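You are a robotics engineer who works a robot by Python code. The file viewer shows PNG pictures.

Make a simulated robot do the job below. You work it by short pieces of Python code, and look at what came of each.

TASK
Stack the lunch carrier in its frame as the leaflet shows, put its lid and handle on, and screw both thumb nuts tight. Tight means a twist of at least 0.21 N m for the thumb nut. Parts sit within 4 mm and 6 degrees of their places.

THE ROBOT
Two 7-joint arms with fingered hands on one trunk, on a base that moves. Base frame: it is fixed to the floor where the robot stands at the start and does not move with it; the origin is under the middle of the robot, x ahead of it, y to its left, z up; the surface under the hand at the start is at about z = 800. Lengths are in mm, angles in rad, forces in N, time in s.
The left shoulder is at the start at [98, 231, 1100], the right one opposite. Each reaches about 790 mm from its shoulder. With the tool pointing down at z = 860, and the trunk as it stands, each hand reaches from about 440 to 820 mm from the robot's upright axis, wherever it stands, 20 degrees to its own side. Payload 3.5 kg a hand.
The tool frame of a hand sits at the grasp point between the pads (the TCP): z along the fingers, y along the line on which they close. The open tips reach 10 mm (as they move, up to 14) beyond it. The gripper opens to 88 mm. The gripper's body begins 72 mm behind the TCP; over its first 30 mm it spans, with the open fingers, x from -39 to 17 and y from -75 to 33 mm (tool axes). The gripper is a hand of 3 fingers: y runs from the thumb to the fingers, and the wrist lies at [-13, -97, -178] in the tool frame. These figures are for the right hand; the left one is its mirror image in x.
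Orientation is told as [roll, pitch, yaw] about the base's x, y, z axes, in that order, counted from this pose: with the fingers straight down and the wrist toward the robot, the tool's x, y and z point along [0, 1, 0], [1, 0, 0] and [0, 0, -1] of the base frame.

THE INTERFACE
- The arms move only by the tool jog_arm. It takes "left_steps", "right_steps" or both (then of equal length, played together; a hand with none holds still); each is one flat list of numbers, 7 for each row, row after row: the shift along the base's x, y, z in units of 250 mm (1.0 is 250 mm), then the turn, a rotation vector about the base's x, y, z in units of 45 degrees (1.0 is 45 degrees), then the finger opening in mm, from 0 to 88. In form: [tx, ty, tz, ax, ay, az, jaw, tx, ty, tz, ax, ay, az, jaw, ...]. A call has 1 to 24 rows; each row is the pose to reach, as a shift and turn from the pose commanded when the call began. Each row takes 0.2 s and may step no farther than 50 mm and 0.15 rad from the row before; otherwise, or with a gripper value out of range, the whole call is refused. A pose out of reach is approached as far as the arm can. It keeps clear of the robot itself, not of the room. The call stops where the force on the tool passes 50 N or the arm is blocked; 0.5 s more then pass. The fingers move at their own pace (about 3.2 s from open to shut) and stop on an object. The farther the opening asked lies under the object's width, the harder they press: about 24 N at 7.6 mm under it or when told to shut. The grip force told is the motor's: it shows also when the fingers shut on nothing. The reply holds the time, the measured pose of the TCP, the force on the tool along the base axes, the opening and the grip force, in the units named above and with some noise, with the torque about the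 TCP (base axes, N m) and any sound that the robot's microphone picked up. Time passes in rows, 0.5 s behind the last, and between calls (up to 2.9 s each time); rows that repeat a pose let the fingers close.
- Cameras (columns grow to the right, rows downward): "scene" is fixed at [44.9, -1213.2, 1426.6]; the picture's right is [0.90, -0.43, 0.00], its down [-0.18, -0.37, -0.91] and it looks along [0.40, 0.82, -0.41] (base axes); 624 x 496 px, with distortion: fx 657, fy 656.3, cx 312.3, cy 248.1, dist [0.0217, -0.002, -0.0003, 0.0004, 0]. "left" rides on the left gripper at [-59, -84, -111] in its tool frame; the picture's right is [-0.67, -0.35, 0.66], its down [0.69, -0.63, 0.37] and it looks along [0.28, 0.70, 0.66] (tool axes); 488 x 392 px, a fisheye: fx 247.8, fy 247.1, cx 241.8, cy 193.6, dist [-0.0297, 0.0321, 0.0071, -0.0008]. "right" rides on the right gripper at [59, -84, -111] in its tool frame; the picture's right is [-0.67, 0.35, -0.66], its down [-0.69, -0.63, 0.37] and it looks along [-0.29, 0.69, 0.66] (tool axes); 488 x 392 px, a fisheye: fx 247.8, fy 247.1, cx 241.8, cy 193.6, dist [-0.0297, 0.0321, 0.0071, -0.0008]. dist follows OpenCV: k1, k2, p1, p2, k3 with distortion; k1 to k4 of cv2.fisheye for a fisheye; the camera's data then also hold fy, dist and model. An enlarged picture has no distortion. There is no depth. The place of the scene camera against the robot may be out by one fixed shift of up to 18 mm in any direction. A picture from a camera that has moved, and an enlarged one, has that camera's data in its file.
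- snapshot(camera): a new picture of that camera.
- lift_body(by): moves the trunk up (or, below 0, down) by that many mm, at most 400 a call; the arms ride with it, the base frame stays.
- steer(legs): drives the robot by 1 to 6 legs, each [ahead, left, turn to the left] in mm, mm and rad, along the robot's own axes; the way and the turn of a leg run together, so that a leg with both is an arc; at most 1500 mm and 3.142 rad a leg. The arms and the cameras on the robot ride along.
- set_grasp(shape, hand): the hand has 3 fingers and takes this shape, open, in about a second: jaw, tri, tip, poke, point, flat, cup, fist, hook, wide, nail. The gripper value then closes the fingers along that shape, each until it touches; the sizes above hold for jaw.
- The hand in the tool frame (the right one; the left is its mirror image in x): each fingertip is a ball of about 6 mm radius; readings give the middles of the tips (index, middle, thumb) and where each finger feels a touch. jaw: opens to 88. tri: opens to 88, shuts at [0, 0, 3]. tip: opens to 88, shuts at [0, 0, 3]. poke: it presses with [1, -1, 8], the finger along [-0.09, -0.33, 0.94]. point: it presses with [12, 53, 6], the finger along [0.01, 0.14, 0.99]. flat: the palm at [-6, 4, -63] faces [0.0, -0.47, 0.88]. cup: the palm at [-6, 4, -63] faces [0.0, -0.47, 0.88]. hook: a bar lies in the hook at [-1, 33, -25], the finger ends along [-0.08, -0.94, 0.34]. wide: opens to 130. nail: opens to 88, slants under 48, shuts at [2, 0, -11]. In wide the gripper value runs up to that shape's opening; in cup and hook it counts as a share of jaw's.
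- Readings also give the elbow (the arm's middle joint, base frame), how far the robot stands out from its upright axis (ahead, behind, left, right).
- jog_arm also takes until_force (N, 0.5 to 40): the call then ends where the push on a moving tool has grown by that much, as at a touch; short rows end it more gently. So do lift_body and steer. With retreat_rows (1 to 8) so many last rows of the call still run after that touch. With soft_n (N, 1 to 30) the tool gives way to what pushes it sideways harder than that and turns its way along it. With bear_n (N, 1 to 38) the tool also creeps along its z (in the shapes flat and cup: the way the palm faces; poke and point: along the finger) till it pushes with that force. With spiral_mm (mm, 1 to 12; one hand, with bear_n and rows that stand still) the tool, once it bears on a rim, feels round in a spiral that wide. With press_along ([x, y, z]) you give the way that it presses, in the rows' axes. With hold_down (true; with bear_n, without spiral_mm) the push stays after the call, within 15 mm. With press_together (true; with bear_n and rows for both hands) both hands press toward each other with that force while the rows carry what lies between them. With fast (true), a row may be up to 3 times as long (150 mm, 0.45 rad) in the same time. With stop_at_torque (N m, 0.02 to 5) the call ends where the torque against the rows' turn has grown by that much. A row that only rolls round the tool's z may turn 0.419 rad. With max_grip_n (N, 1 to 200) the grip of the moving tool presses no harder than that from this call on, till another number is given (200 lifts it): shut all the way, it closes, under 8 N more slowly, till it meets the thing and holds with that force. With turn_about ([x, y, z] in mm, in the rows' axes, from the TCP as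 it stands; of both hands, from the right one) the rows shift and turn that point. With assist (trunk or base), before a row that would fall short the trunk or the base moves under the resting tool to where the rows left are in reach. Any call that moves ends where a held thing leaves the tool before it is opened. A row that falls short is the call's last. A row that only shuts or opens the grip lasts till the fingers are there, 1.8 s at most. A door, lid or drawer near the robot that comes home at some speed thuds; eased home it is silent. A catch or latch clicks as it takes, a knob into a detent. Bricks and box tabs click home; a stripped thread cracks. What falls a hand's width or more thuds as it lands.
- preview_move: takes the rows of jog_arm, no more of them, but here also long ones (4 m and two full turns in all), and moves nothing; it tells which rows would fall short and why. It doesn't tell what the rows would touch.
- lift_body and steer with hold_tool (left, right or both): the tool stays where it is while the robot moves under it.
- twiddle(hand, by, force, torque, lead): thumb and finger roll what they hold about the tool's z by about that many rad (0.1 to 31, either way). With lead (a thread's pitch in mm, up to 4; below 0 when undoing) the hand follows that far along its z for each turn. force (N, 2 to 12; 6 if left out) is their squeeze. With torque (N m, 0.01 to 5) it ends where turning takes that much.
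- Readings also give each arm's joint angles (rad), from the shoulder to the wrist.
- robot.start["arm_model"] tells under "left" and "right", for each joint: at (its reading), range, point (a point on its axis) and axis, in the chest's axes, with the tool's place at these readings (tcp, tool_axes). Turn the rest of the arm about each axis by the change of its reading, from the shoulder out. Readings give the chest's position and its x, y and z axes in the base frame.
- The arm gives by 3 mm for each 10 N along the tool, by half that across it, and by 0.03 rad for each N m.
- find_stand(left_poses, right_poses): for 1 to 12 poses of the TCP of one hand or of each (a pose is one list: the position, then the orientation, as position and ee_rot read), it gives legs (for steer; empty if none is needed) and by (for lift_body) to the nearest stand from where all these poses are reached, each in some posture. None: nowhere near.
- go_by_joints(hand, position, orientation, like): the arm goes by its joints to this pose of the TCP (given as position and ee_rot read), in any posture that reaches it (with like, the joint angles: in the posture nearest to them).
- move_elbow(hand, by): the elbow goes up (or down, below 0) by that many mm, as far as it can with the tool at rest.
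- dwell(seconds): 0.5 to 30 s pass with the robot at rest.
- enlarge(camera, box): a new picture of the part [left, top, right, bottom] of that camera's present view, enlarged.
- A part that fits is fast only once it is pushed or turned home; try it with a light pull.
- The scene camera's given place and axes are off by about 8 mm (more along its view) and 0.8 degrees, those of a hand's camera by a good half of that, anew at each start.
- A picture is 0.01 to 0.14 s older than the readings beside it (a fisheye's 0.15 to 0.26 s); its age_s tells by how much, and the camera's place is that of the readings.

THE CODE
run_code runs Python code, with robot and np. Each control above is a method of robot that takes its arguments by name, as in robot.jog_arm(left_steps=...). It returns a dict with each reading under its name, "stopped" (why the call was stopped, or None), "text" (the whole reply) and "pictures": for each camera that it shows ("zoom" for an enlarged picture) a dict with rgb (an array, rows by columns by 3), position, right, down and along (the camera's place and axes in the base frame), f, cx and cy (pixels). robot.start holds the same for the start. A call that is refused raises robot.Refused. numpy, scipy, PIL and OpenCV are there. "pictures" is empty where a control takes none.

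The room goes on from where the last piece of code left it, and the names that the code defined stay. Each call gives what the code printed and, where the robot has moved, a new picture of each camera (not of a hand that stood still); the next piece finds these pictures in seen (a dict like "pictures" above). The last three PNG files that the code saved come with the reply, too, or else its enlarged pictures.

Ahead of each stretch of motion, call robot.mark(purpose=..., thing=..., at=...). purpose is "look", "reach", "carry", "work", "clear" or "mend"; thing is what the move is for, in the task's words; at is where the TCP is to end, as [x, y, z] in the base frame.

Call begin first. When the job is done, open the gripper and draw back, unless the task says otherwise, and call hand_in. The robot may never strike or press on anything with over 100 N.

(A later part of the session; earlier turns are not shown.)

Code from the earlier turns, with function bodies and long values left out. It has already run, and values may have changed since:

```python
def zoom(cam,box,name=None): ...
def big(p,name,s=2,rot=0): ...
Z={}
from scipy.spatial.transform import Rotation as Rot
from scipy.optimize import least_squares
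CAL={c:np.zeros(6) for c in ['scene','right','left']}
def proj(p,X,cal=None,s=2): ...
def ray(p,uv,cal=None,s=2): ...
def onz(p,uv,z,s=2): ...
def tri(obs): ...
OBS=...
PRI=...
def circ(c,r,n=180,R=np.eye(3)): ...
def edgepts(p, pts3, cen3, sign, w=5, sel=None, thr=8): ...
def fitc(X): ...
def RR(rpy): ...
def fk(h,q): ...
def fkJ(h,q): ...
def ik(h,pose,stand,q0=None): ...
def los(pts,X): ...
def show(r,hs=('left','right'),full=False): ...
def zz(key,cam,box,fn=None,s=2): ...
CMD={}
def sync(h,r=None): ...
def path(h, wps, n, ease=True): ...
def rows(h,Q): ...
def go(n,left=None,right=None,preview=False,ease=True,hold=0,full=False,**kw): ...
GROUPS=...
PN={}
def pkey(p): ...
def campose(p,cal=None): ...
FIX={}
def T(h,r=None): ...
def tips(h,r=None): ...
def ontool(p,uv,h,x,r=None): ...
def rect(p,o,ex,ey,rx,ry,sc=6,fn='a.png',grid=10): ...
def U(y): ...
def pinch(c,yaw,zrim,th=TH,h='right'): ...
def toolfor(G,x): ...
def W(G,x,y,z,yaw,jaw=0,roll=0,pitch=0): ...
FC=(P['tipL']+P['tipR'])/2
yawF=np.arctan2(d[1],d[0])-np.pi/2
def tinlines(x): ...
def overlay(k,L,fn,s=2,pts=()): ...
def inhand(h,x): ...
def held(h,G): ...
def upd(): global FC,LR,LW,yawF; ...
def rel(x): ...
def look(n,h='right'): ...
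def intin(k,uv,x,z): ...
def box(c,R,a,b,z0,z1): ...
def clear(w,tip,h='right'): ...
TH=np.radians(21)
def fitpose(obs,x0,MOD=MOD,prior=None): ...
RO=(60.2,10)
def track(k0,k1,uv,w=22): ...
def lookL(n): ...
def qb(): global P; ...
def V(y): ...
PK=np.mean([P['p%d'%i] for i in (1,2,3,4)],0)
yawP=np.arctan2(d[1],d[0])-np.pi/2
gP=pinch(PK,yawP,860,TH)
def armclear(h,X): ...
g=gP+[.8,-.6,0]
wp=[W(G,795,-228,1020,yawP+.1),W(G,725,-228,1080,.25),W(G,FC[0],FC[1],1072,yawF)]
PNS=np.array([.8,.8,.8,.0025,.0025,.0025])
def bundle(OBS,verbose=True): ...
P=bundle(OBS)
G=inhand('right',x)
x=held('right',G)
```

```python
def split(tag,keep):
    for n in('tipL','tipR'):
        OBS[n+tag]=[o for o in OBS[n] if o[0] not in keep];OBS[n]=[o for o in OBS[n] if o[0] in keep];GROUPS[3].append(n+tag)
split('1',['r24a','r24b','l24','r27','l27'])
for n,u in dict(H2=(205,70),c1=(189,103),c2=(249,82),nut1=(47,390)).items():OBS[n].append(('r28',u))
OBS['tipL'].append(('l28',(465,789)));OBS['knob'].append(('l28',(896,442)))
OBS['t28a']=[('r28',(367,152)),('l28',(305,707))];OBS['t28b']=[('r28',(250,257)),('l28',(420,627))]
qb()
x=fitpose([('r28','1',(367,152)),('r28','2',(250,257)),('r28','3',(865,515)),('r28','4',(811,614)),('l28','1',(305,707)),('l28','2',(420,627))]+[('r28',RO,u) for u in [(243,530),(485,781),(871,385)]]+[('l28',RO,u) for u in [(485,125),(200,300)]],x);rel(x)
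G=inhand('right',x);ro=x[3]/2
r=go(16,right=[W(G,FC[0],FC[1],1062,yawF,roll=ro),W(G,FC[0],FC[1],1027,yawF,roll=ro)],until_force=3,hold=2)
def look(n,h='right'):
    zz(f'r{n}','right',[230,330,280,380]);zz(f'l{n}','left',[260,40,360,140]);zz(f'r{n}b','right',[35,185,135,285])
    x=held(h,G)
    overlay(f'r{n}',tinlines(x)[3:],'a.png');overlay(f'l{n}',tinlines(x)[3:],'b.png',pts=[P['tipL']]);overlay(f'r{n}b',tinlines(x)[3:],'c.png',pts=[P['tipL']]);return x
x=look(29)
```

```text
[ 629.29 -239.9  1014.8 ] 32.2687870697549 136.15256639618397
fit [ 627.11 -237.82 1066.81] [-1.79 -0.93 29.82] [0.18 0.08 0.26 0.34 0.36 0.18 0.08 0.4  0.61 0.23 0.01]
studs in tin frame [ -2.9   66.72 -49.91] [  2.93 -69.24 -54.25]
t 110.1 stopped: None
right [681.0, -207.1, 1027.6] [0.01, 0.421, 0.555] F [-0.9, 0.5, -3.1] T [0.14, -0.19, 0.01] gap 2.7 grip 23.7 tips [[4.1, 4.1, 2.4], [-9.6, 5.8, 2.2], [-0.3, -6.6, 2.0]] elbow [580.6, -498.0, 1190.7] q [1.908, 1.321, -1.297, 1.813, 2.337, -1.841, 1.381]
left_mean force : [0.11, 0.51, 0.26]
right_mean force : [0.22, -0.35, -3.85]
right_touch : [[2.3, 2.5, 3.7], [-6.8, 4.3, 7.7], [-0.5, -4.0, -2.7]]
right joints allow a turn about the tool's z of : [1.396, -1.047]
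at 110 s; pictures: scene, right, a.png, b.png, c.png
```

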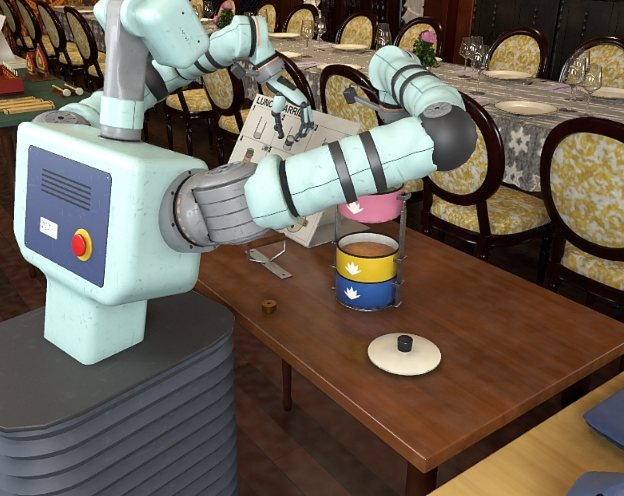

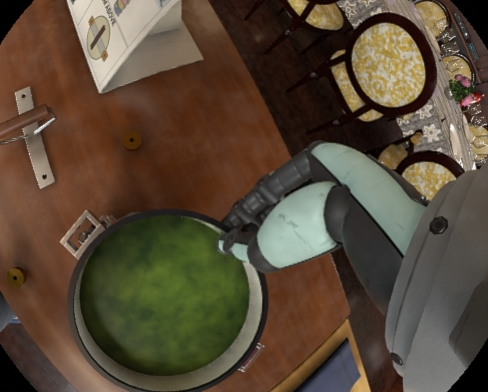

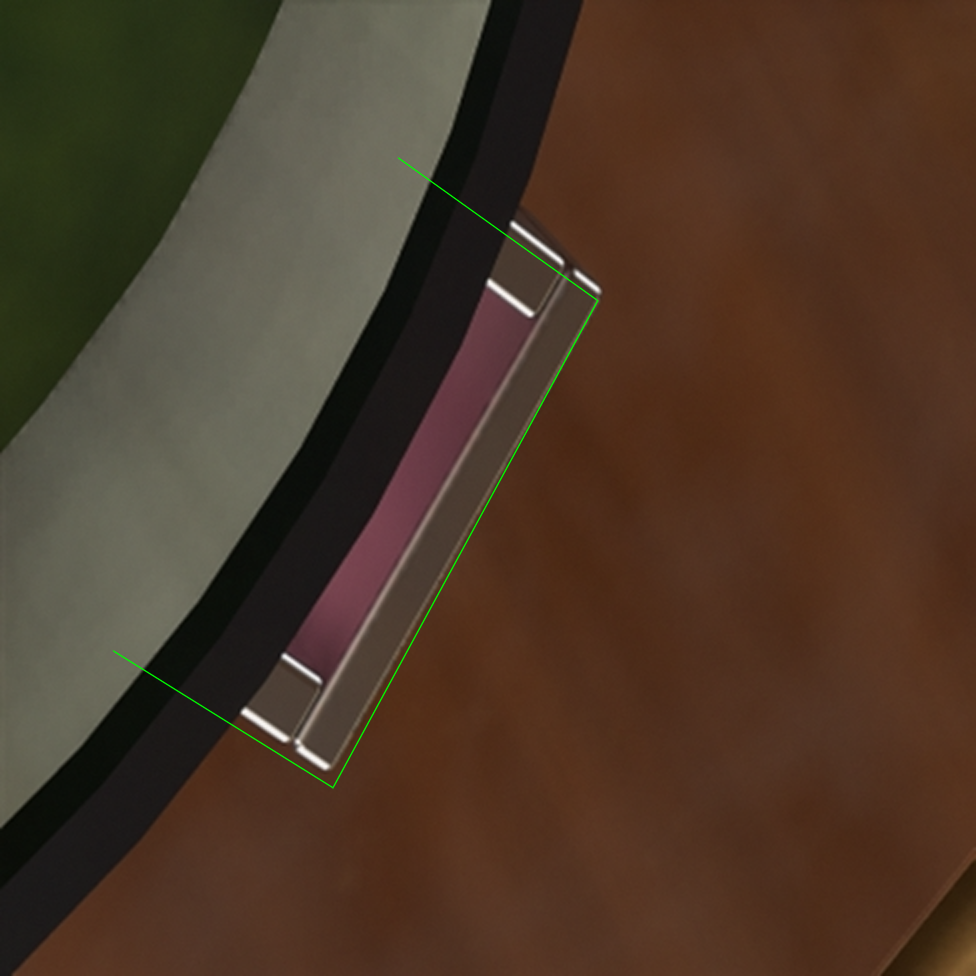

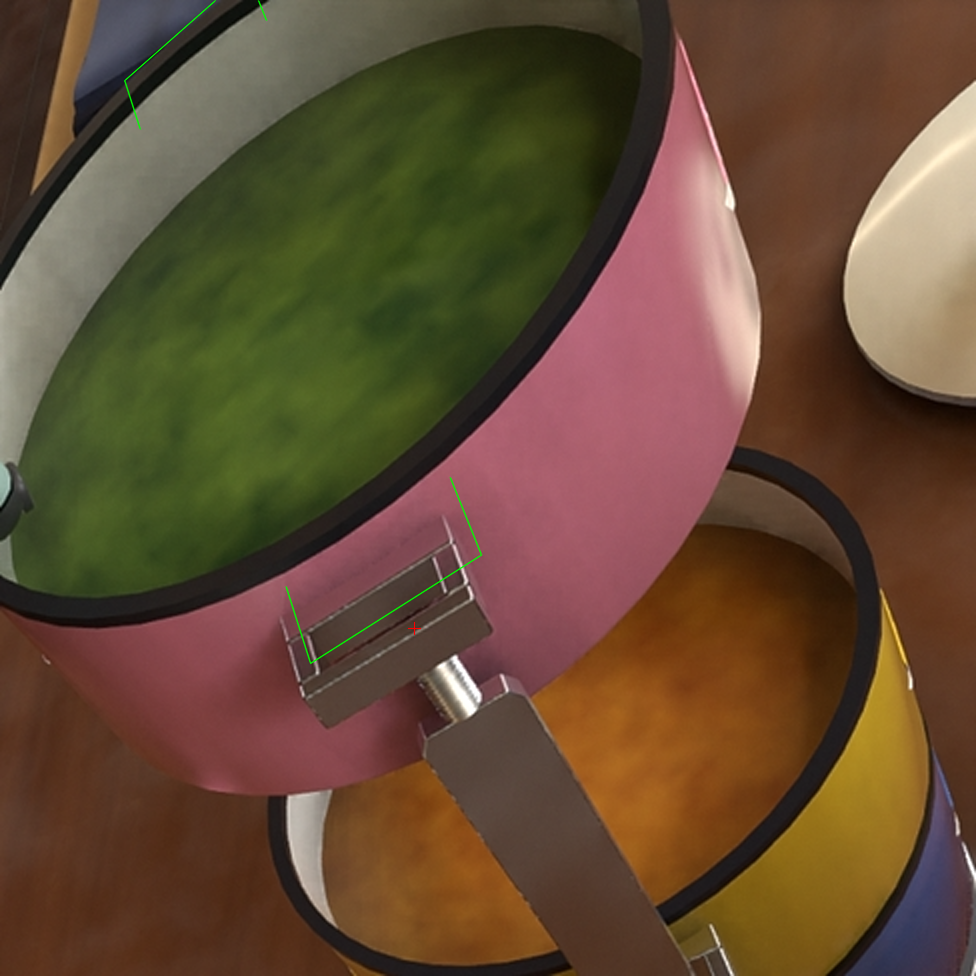

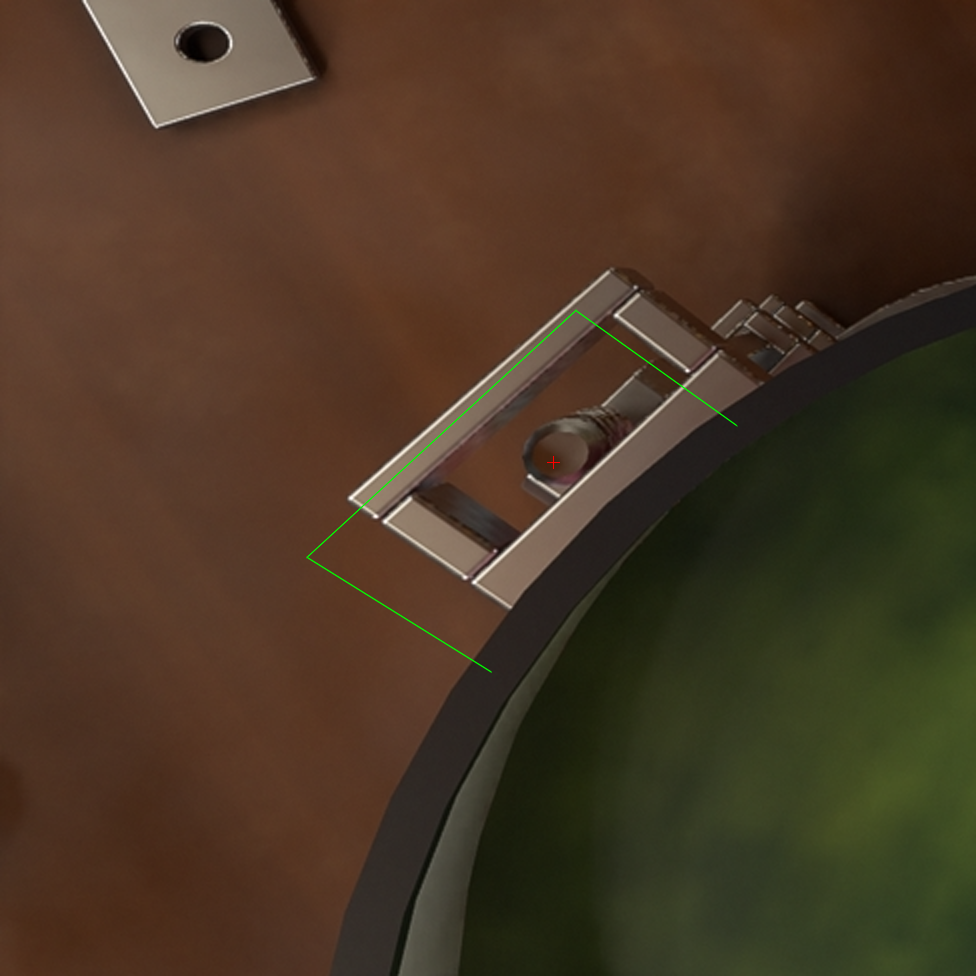

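```python
for n,u in dict(H2=(203,42),c1=(156,128),c2=(316,78),tipL=(561,453)).items():OBS[n].append(('r29b',u))
print(pkey(Z['l29']),pkey(Z['l28']))
OBS['t29a']=[('r29b',(613,266)),('l29',(304,698))];OBS['t29b']=[('r29b',(346,499)),('l29',(473,596))]
qb()
x=fitpose([('r29b','1',(613,266)),('r29b','2',(346,499)),('r29','3',(604,290)),('r29','4',(329,774)),('l29','1',(304,698)),('l29','2',(473,596))]+[('l29',RO,u) for u in [(40,178)]],x);rel(x);x29=x.copy()
print(intin('r29b',(561,453),x,-9))
```

```text
('left', np.float64(464.9), np.float64(-36.3), np.float64(1199.2)) ('left', np.float64(464.8), np.float64(-36.4), np.float64(1199.3))
[ 629.29 -239.81 1014.81] 32.24986708575909 136.17278685845326
fit [ 629.76 -237.97 1025.68] [-2.61  1.28 30.95] [0.15 0.17 0.4  0.09 0.2  0.21 0.31]
studs in tin frame [-2.65 67.16 -7.89] [  0.43 -68.84 -14.02]
[-2.8  67.33 -9.  ]
at 110 s; pictures: none, as the robot has not moved
```

```python
G=inhand('right',x);ro=x[3];pi_=x[4]
r=go(5,right=[W(G,FC[0],FC[1],1025,yawF,roll=ro*.8,pitch=pi_),W(G,FC[0],FC[1],1010,yawF,roll=ro*.7,pitch=pi_)],until_force=3,hold=1)
x=look(30)
```

```text
t 111.6 stopped: None
right [678.5, -207.3, 1012.0] [0.023, 0.421, 0.589] F [-0.3, -0.1, -3.7] T [0.1, -0.19, -0.04] gap 3.1 grip 23.5 tips [[4.1, 4.1, 2.4], [-9.1, 5.4, 1.7], [-0.3, -6.6, 2.0]] elbow [582.2, -504.1, 1182.8] q [1.861, 1.332, -1.283, 1.841, 2.302, -1.794, 1.339]
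right_touch : [[2.9, 2.7, 2.8], [-6.1, 4.1, 8.2], [-0.1, -4.4, -2.4]]
right joints allow a turn about the tool's z of : [1.396, -1.222]
at 112 s; pictures: scene, right, a.png, b.png, c.png
```

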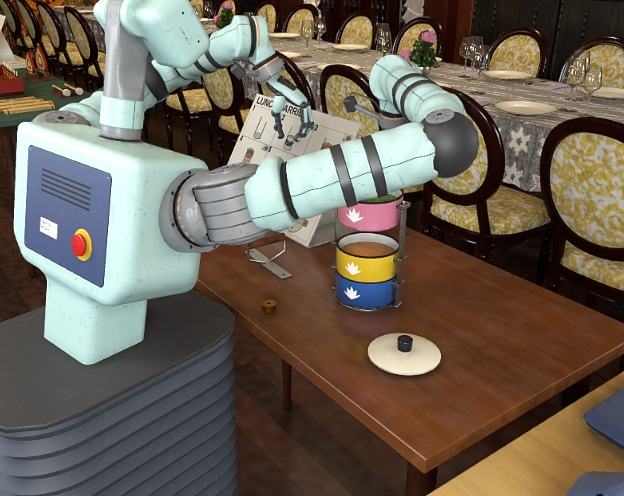

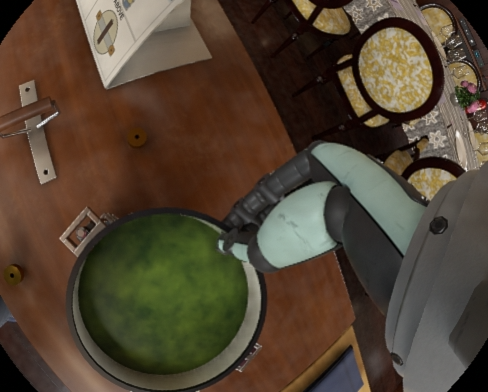

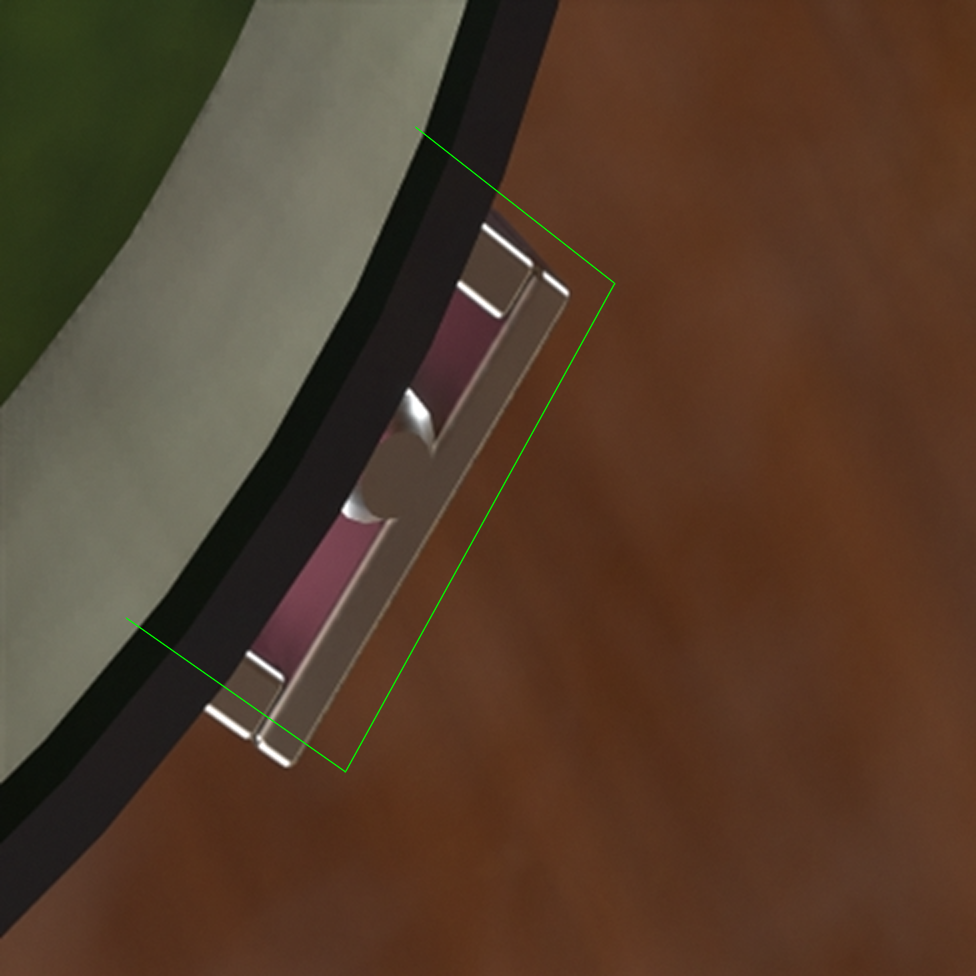

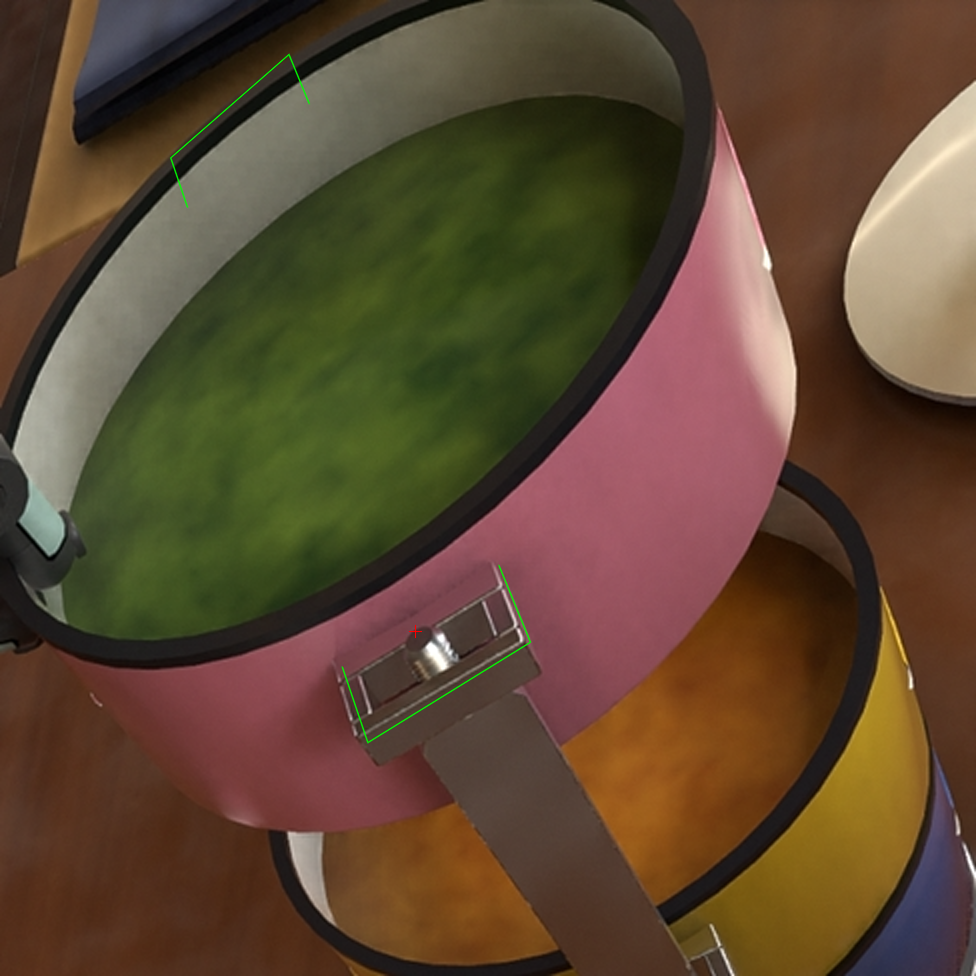

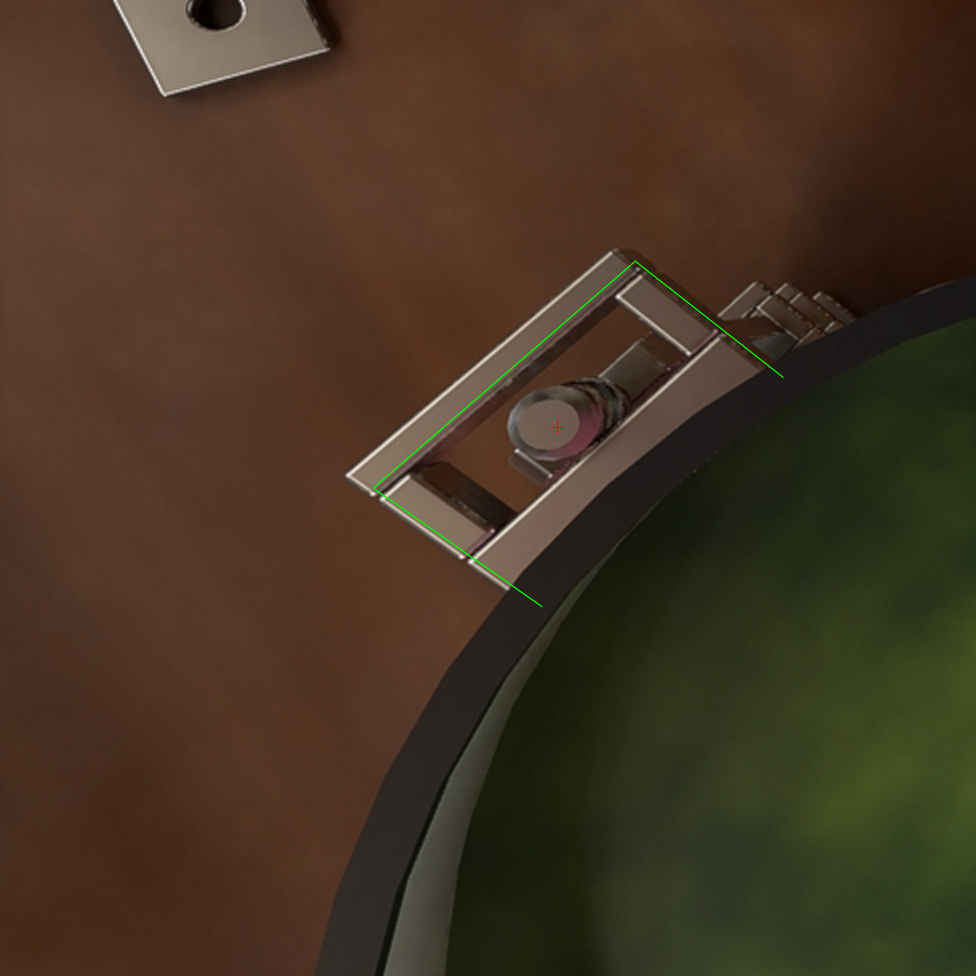

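```python
xY=fitpose([('l24','1',(416,823)),('l24','2',(492,786)),('r24a','1',(549,579)),('r24a','2',(426,636)),('r24b','3',(741,231))]+[('l24',RO,u) for u in [(470,452),(204,690)]]+[('r24a',RO,u) for u in [(350,885),(710,607)]]+[('r24b',RO,u) for u in [(250,374),(640,140)]],np.r_[FC[:2],904,0,0,yawF]);rel(xY)
f=(FC+xY[:3])/2
r=go(12,right=[W(G,FC[0],FC[1],990,yawF,roll=ro*.4,pitch=pi_/2),W(G,f[0],f[1],968,yawF),W(G,f[0],f[1],950,yawF)],until_force=4,ease=False)
print(held('right',G))
zz('s31','scene',[315,195,435,315],'a.png');zz('l31','left',[265,25,395,185],'b.png');
```

```text
fit [ 628.49 -240.9   906.01] [ 0.5   0.02 32.52] [1.46 0.75 0.07 0.79 0.23 0.01 0.01 0.13 0.25 0.44 0.3 ]
studs in tin frame [  1.54  69.51 108.2 ] [  0.9  -66.65 109.38]
t 114.7 stopped: stopped in row 12 (right hand): the force on the tool changed by as much as was asked; the commanded pose now lies on the row's line, as far along as the tool got
right [678.0, -207.2, 958.2] [0.056, 0.4, 0.602] F [0.7, 0.6, -3.3] T [0.12, -0.2, 0.01] gap 3.7 grip 24.1 tips [[4.1, 4.1, 2.4], [-9.1, 5.4, 1.7], [0.0, -4.7, 0.6]] elbow [584.6, -511.4, 1154.8] q [1.716, 1.346, -1.269, 1.916, 2.135, -1.625, 1.3]
right_touch : [[2.7, 2.2, 2.6], [-5.4, 4.4, 8.5], [-0.3, -4.6, -2.8]]
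right joints allow a turn about the tool's z of : [1.571, -1.396]
stopped in row 12 (right hand) : the force on the tool changed by as much as was asked; the commanded pose now lies on the row's line, as far along as the tool got
[ 627.35 -238.5   956.47   -0.      0.01    0.57]
at 115 s; pictures: scene, right, a.png, b.png
```

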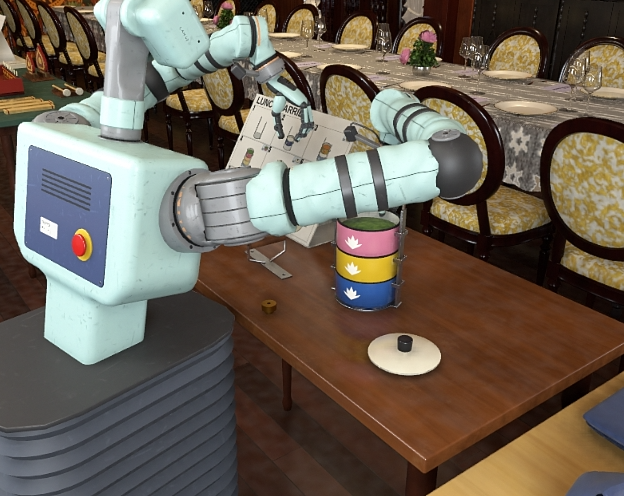

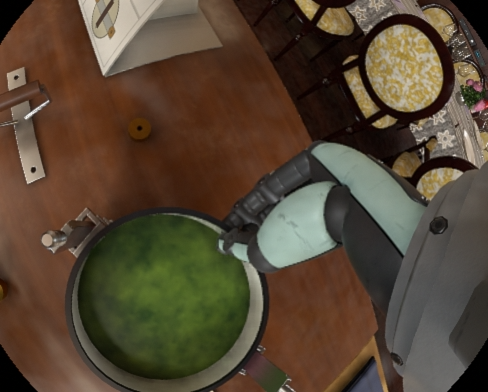

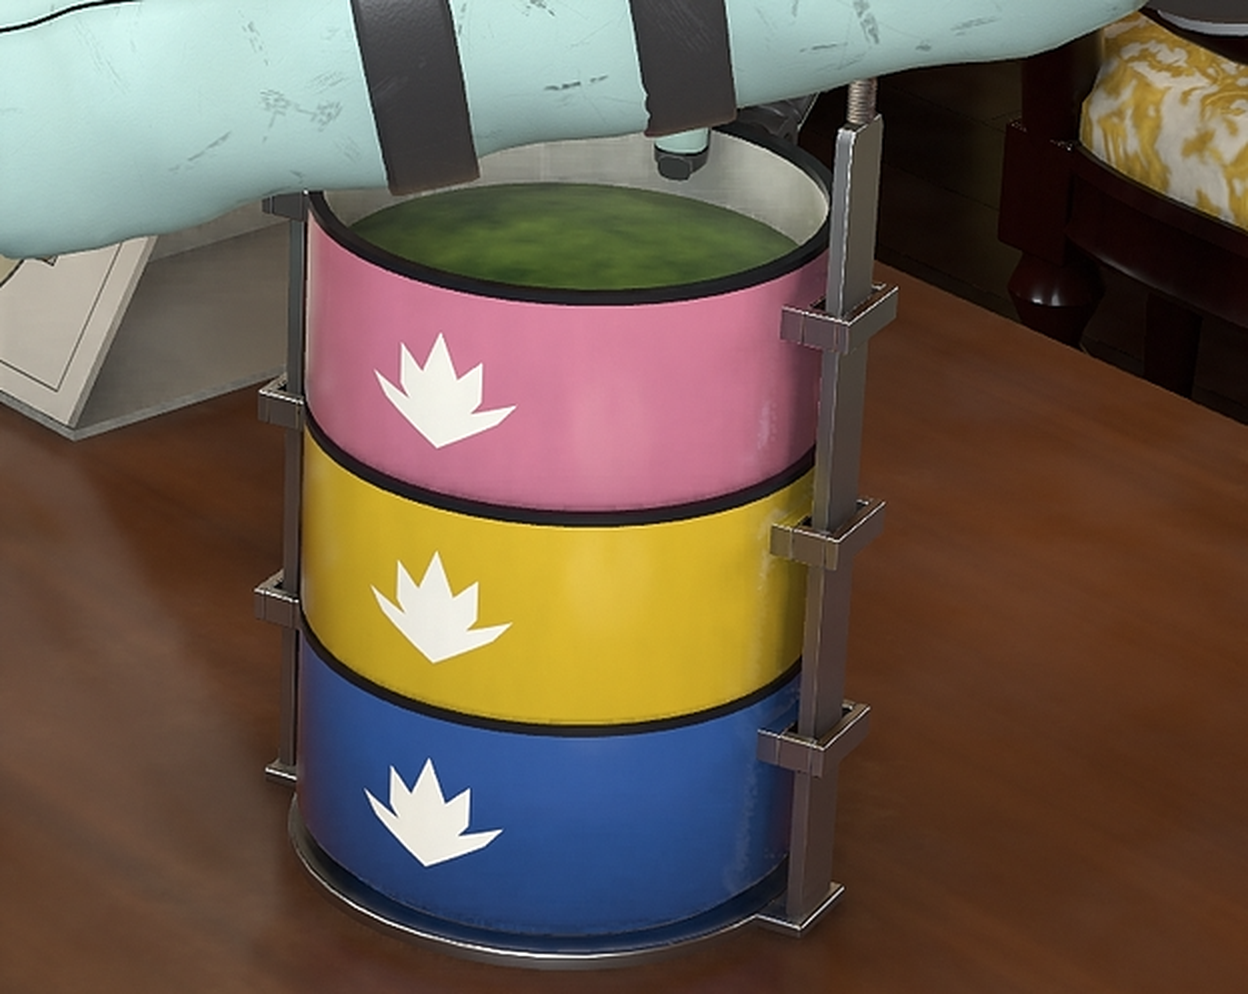

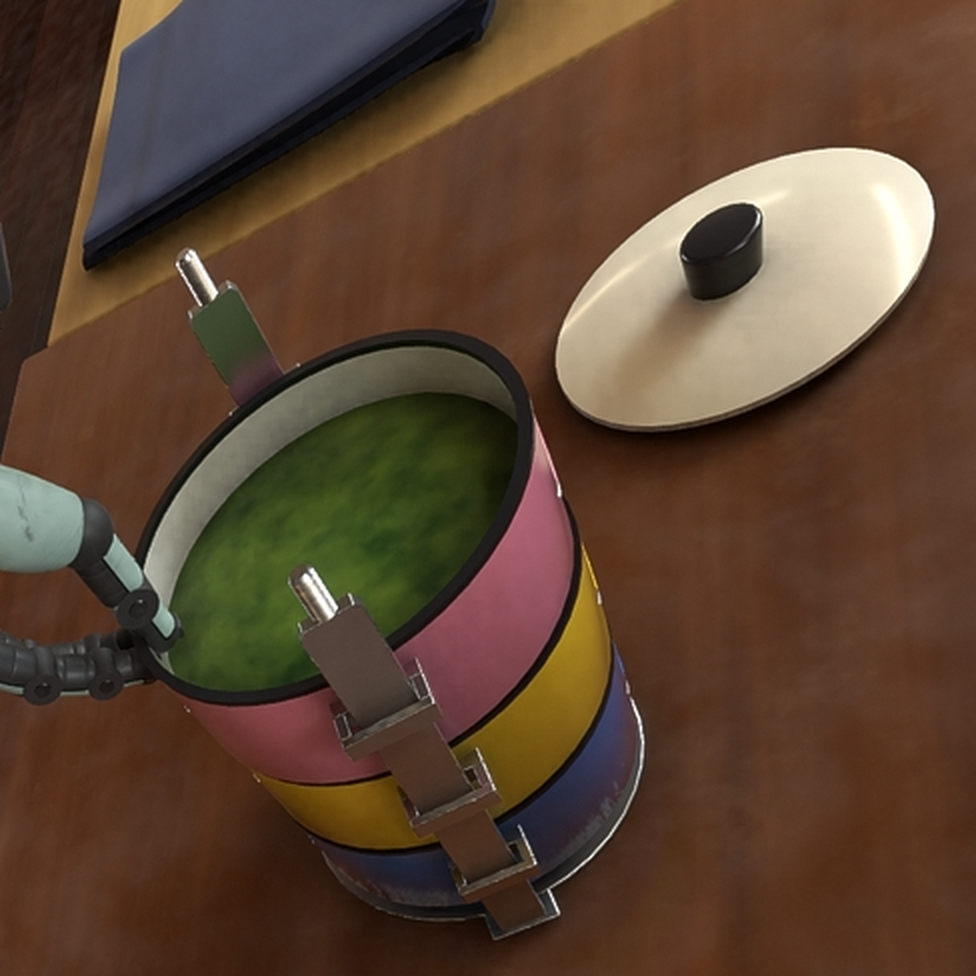

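```python
p=CMD['right'][0].copy();a=CMD['right'][1].copy()
robot.mark(purpose='clear',thing='pink tin',at=[682,-210,1040])
r=go(1,right=[[p[0],p[1],p[2]-.7,*a,20]],hold=4,ease=False)
KN=P['knob'].copy();yK=0.95;gK=KN-RR([0,0,yK])@[-1,-.3,0];gK[2]=831;print(KN)
wr=[[p[0]+3,p[1],1010,*a,22],[685,-270,1058,0,.3,.68,40],[625,-400,1010,0,.1,.88,46],[gK[0],gK[1],890,0,0,yK,46],[gK[0],gK[1],858,0,0,yK,46]]
go(22,right=wr+[[*gK,0,0,yK,46]],preview=True)
```

```text
t 116.6 stopped: None
right [678.1, -207.1, 957.7] [0.059, 0.399, 0.602] F [0.3, 0.3, 0.6] T [-0.01, -0.02, 0.02] gap 19.1 grip 0.0 tips [[4.5, 15.3, 3.6], [-8.6, 16.1, 2.4], [0.0, -16.8, 3.5]] elbow [586.7, -512.6, 1155.9] q [1.714, 1.344, -1.269, 1.913, 2.133, -1.623, 1.299]
left_mean force : [0.31, -0.15, -0.04]
right_mean force : [-0.04, -0.12, -0.27]
right joints allow a turn about the tool's z of : [1.571, -1.396]
[ 581.25 -449.88  837.69]
every row is in reach
right fingertips at the last pose, as now bent (base frame): [[586.0, -434.0, 827.0], [597.0, -442.0, 827.0], [571.0, -463.0, 827.0]]
at 117 s; pictures: scene, right
```

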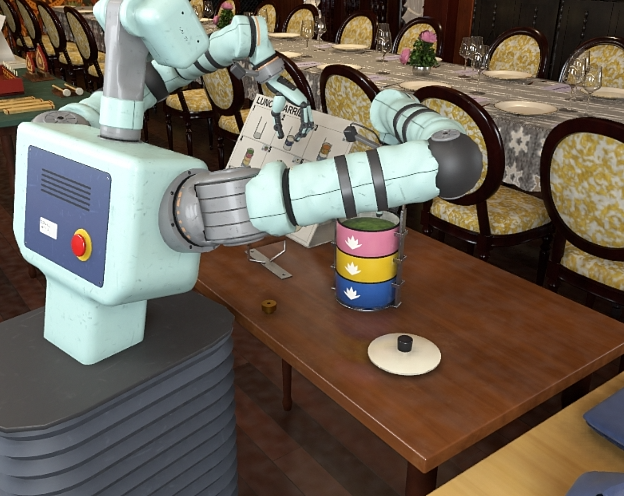

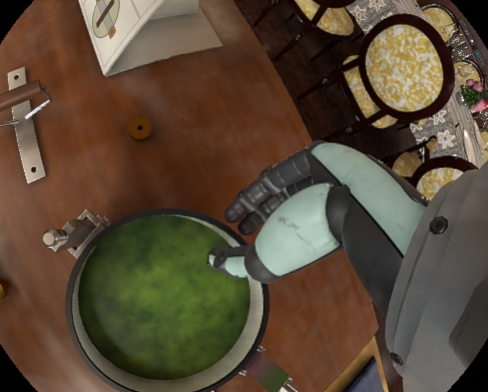

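```python
def handpts(w,h):
    j=w[6]/2+7;s=1 if h=='right' else -1
    q=np.array([[5,j,3],[-9,j,3],[0,-j,3],[0,-j-8,-15],[8,j+10,-12],[-12,j+16,-8],[-14,j+25,-25],[10,j+15,-28],[0,-35,-45],[59,-84,-111]])*[s,1,1]
    return w[:3]+q@RR(w[3:6]).T
def postclear(h,wps,n=60):
    Q=path(h,wps,n);m=1e9
    for w in Q:
        for q in handpts(w,h):
            for t in(P['tipL'],P['tipR']):m=min(m,np.linalg.norm([q[0]-t[0],q[1]-t[1],max(0,q[2]-t[2])]))
    return m
wr[1][2]=1062;wr[2][2]=1020
c=postclear('right',wr);print(c);assert c>20
robot.mark(purpose='reach',thing='lid',at=[float(v) for v in gK])
r=go(22,right=wr)
zz('r32','right',[90,130,330,370]);zz('l32','left',[265,25,395,185],'b.png');zz('s32','scene',[315,190,435,315],'c.png')
overlay('r32',[circ(KN,12.7),circ([KN[0],KN[1],812],60)],'a.png')
```

```text
34.72822334805508
t 121.4 stopped: None
right [580.4, -448.9, 857.0] [0.004, -0.003, 0.946] F [0.2, -1.2, -0.5] T [0.01, 0.01, -0.02] gap 45.2 grip 0.1 tips [[4.9, 27.6, 3.3], [-9.1, 27.4, 2.5], [-0.6, -28.9, 2.6]] elbow [317.0, -675.3, 1169.6] q [1.689, 2.428, -2.012, 2.403, 1.986, -0.555, -0.368]
right joints allow a turn about the tool's z of : [0.175, -3.84]
at 121 s; pictures: scene, right, b.png, c.png, a.png
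```

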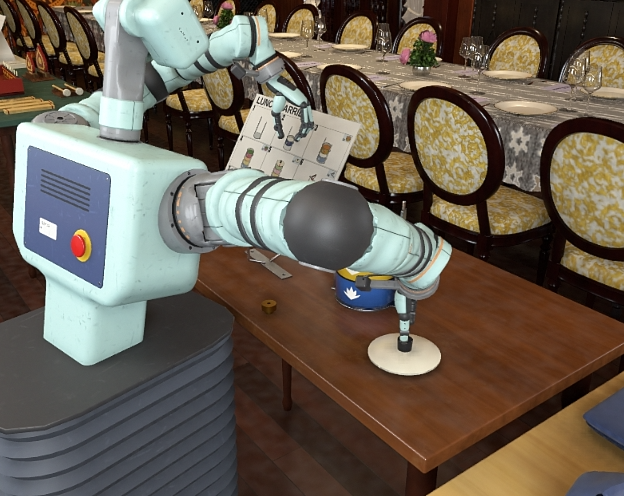

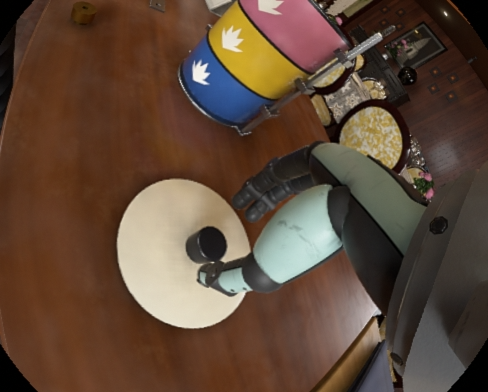

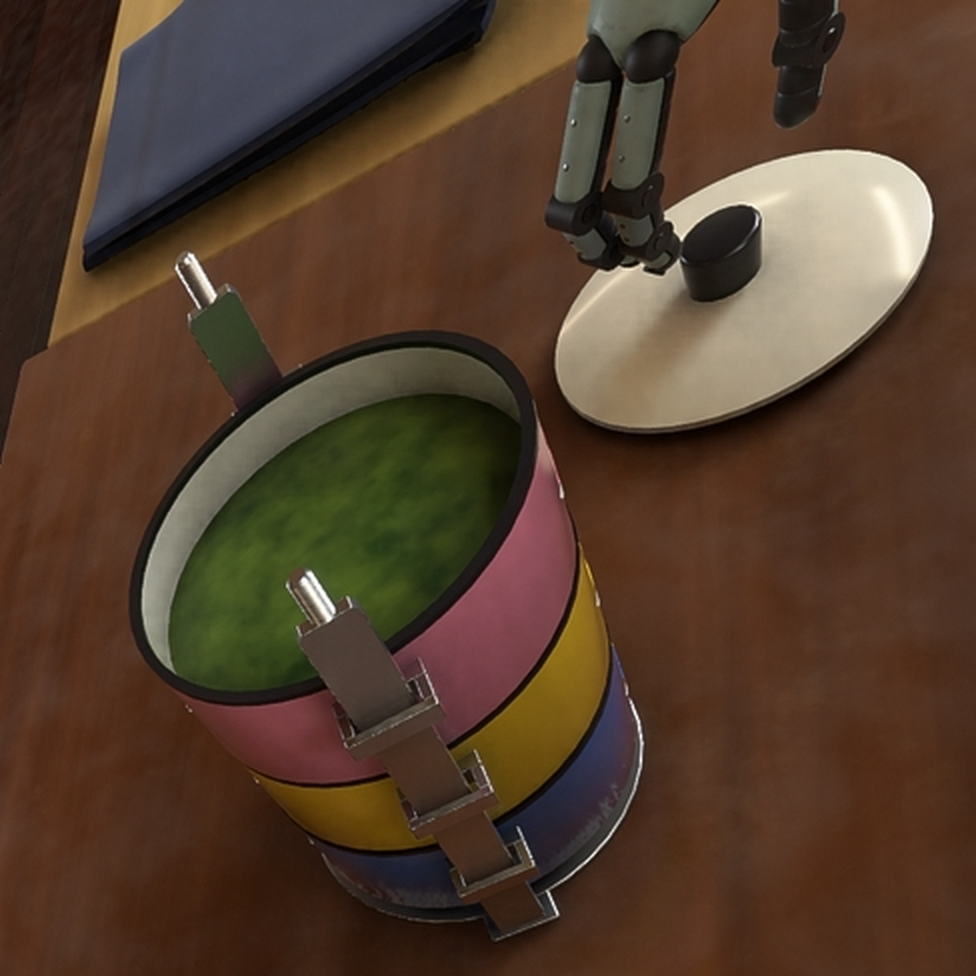

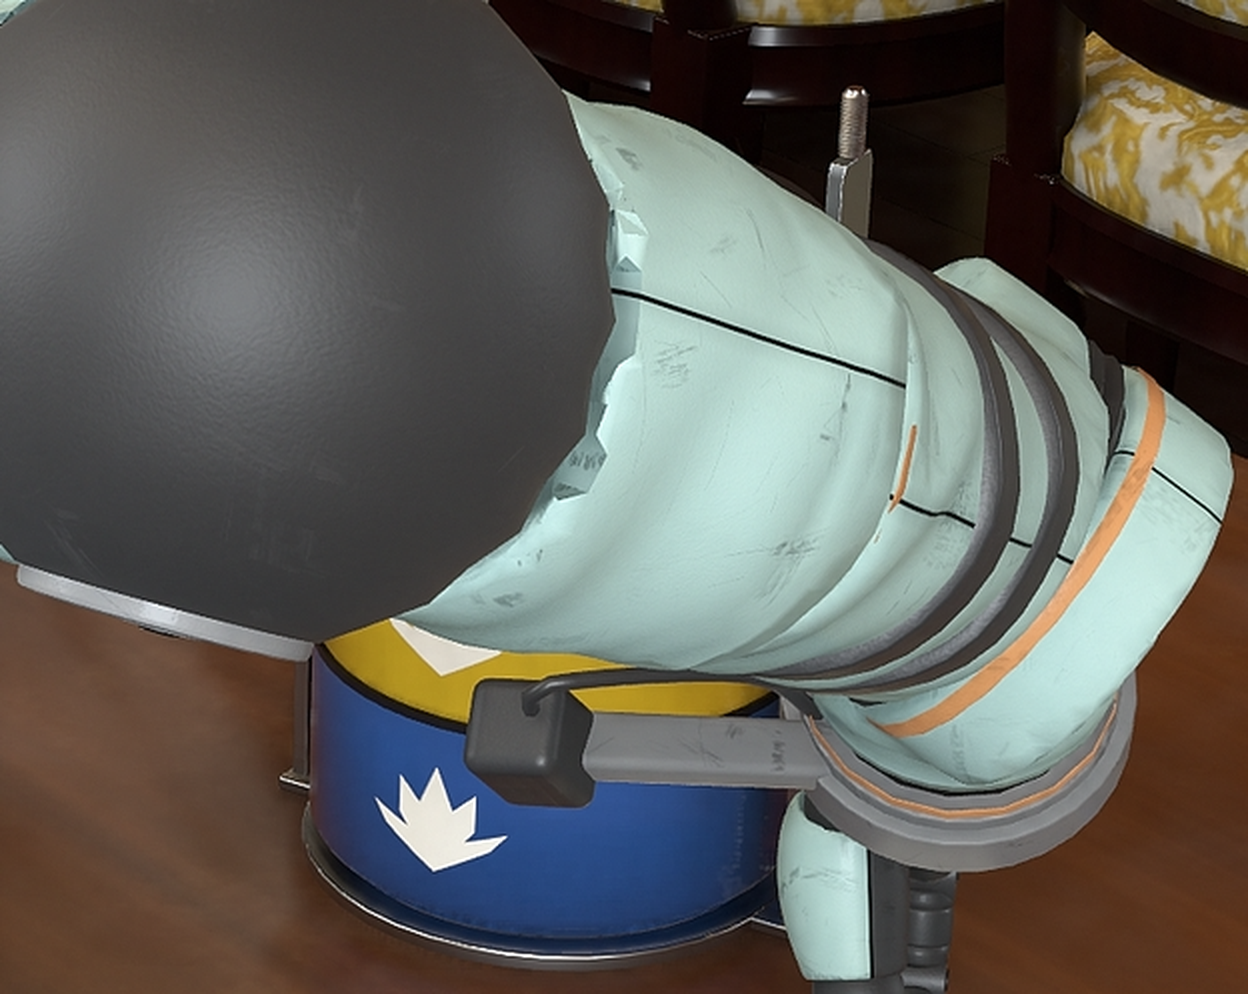

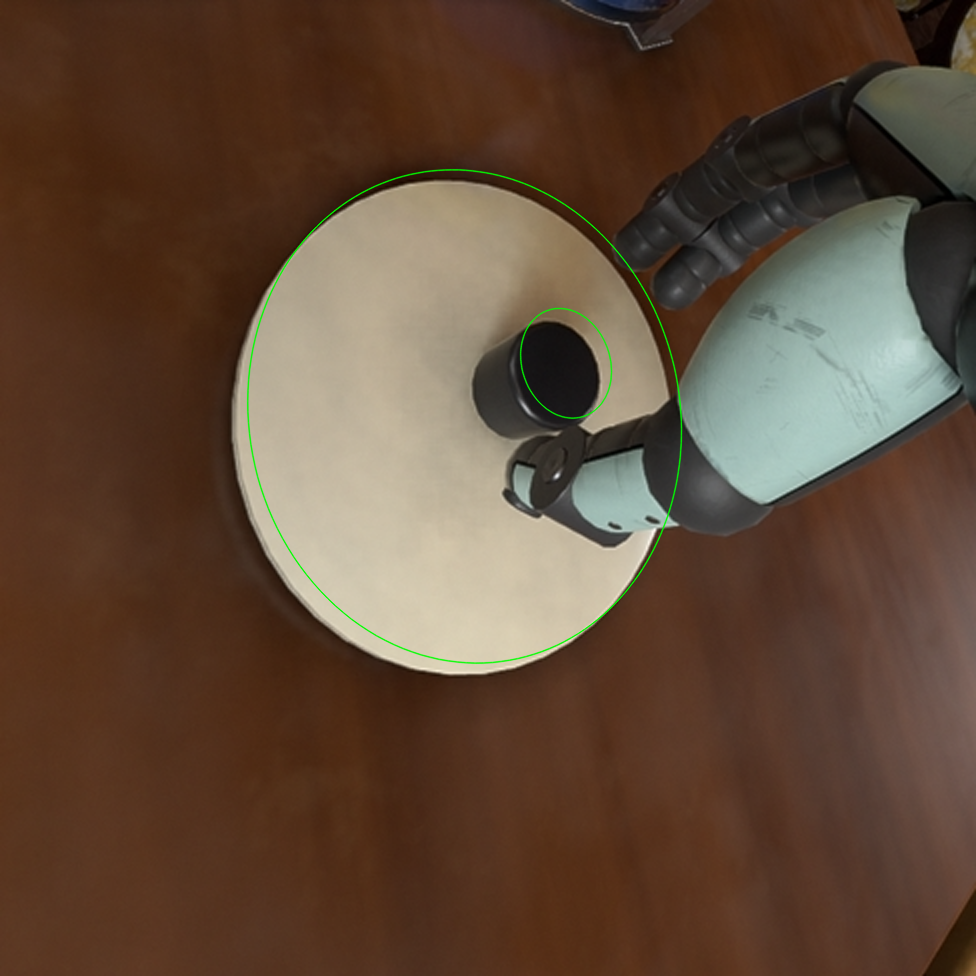

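```python
zz('r32','right',[90,130,330,370]);zz('s32b','scene',[365,295,445,380])
overlay('r32',[circ(KN,12.7),circ([KN[0],KN[1],812],60)],'a.png',pts=tips('right'))
print(Z['r32']['position'],T('right')[0]+T('right')[1]@[59,-84,-111],onz(Z['r32'],(559,372),837.7))
overlay('s32b',[circ(KN,12.7),circ([KN[0],KN[1],812],60)],'b.png',pts=tips('right'))
zz('r32c','right',[290,10,410,130],'c.png');print(proj(Z['r32c'],P['tipR']),proj(Z['l32'],tips('right')))
```

```text
[ 482.  -487.1  967.1] [ 483.58 -483.05  967.98] [ 578.6  -452.48  837.7 ]
[784.63 194.47] [[658.57 262.3 ]
 [629.27 251.78]
 [785.25 118.06]]
at 121 s; pictures: a.png, b.png, c.png
```

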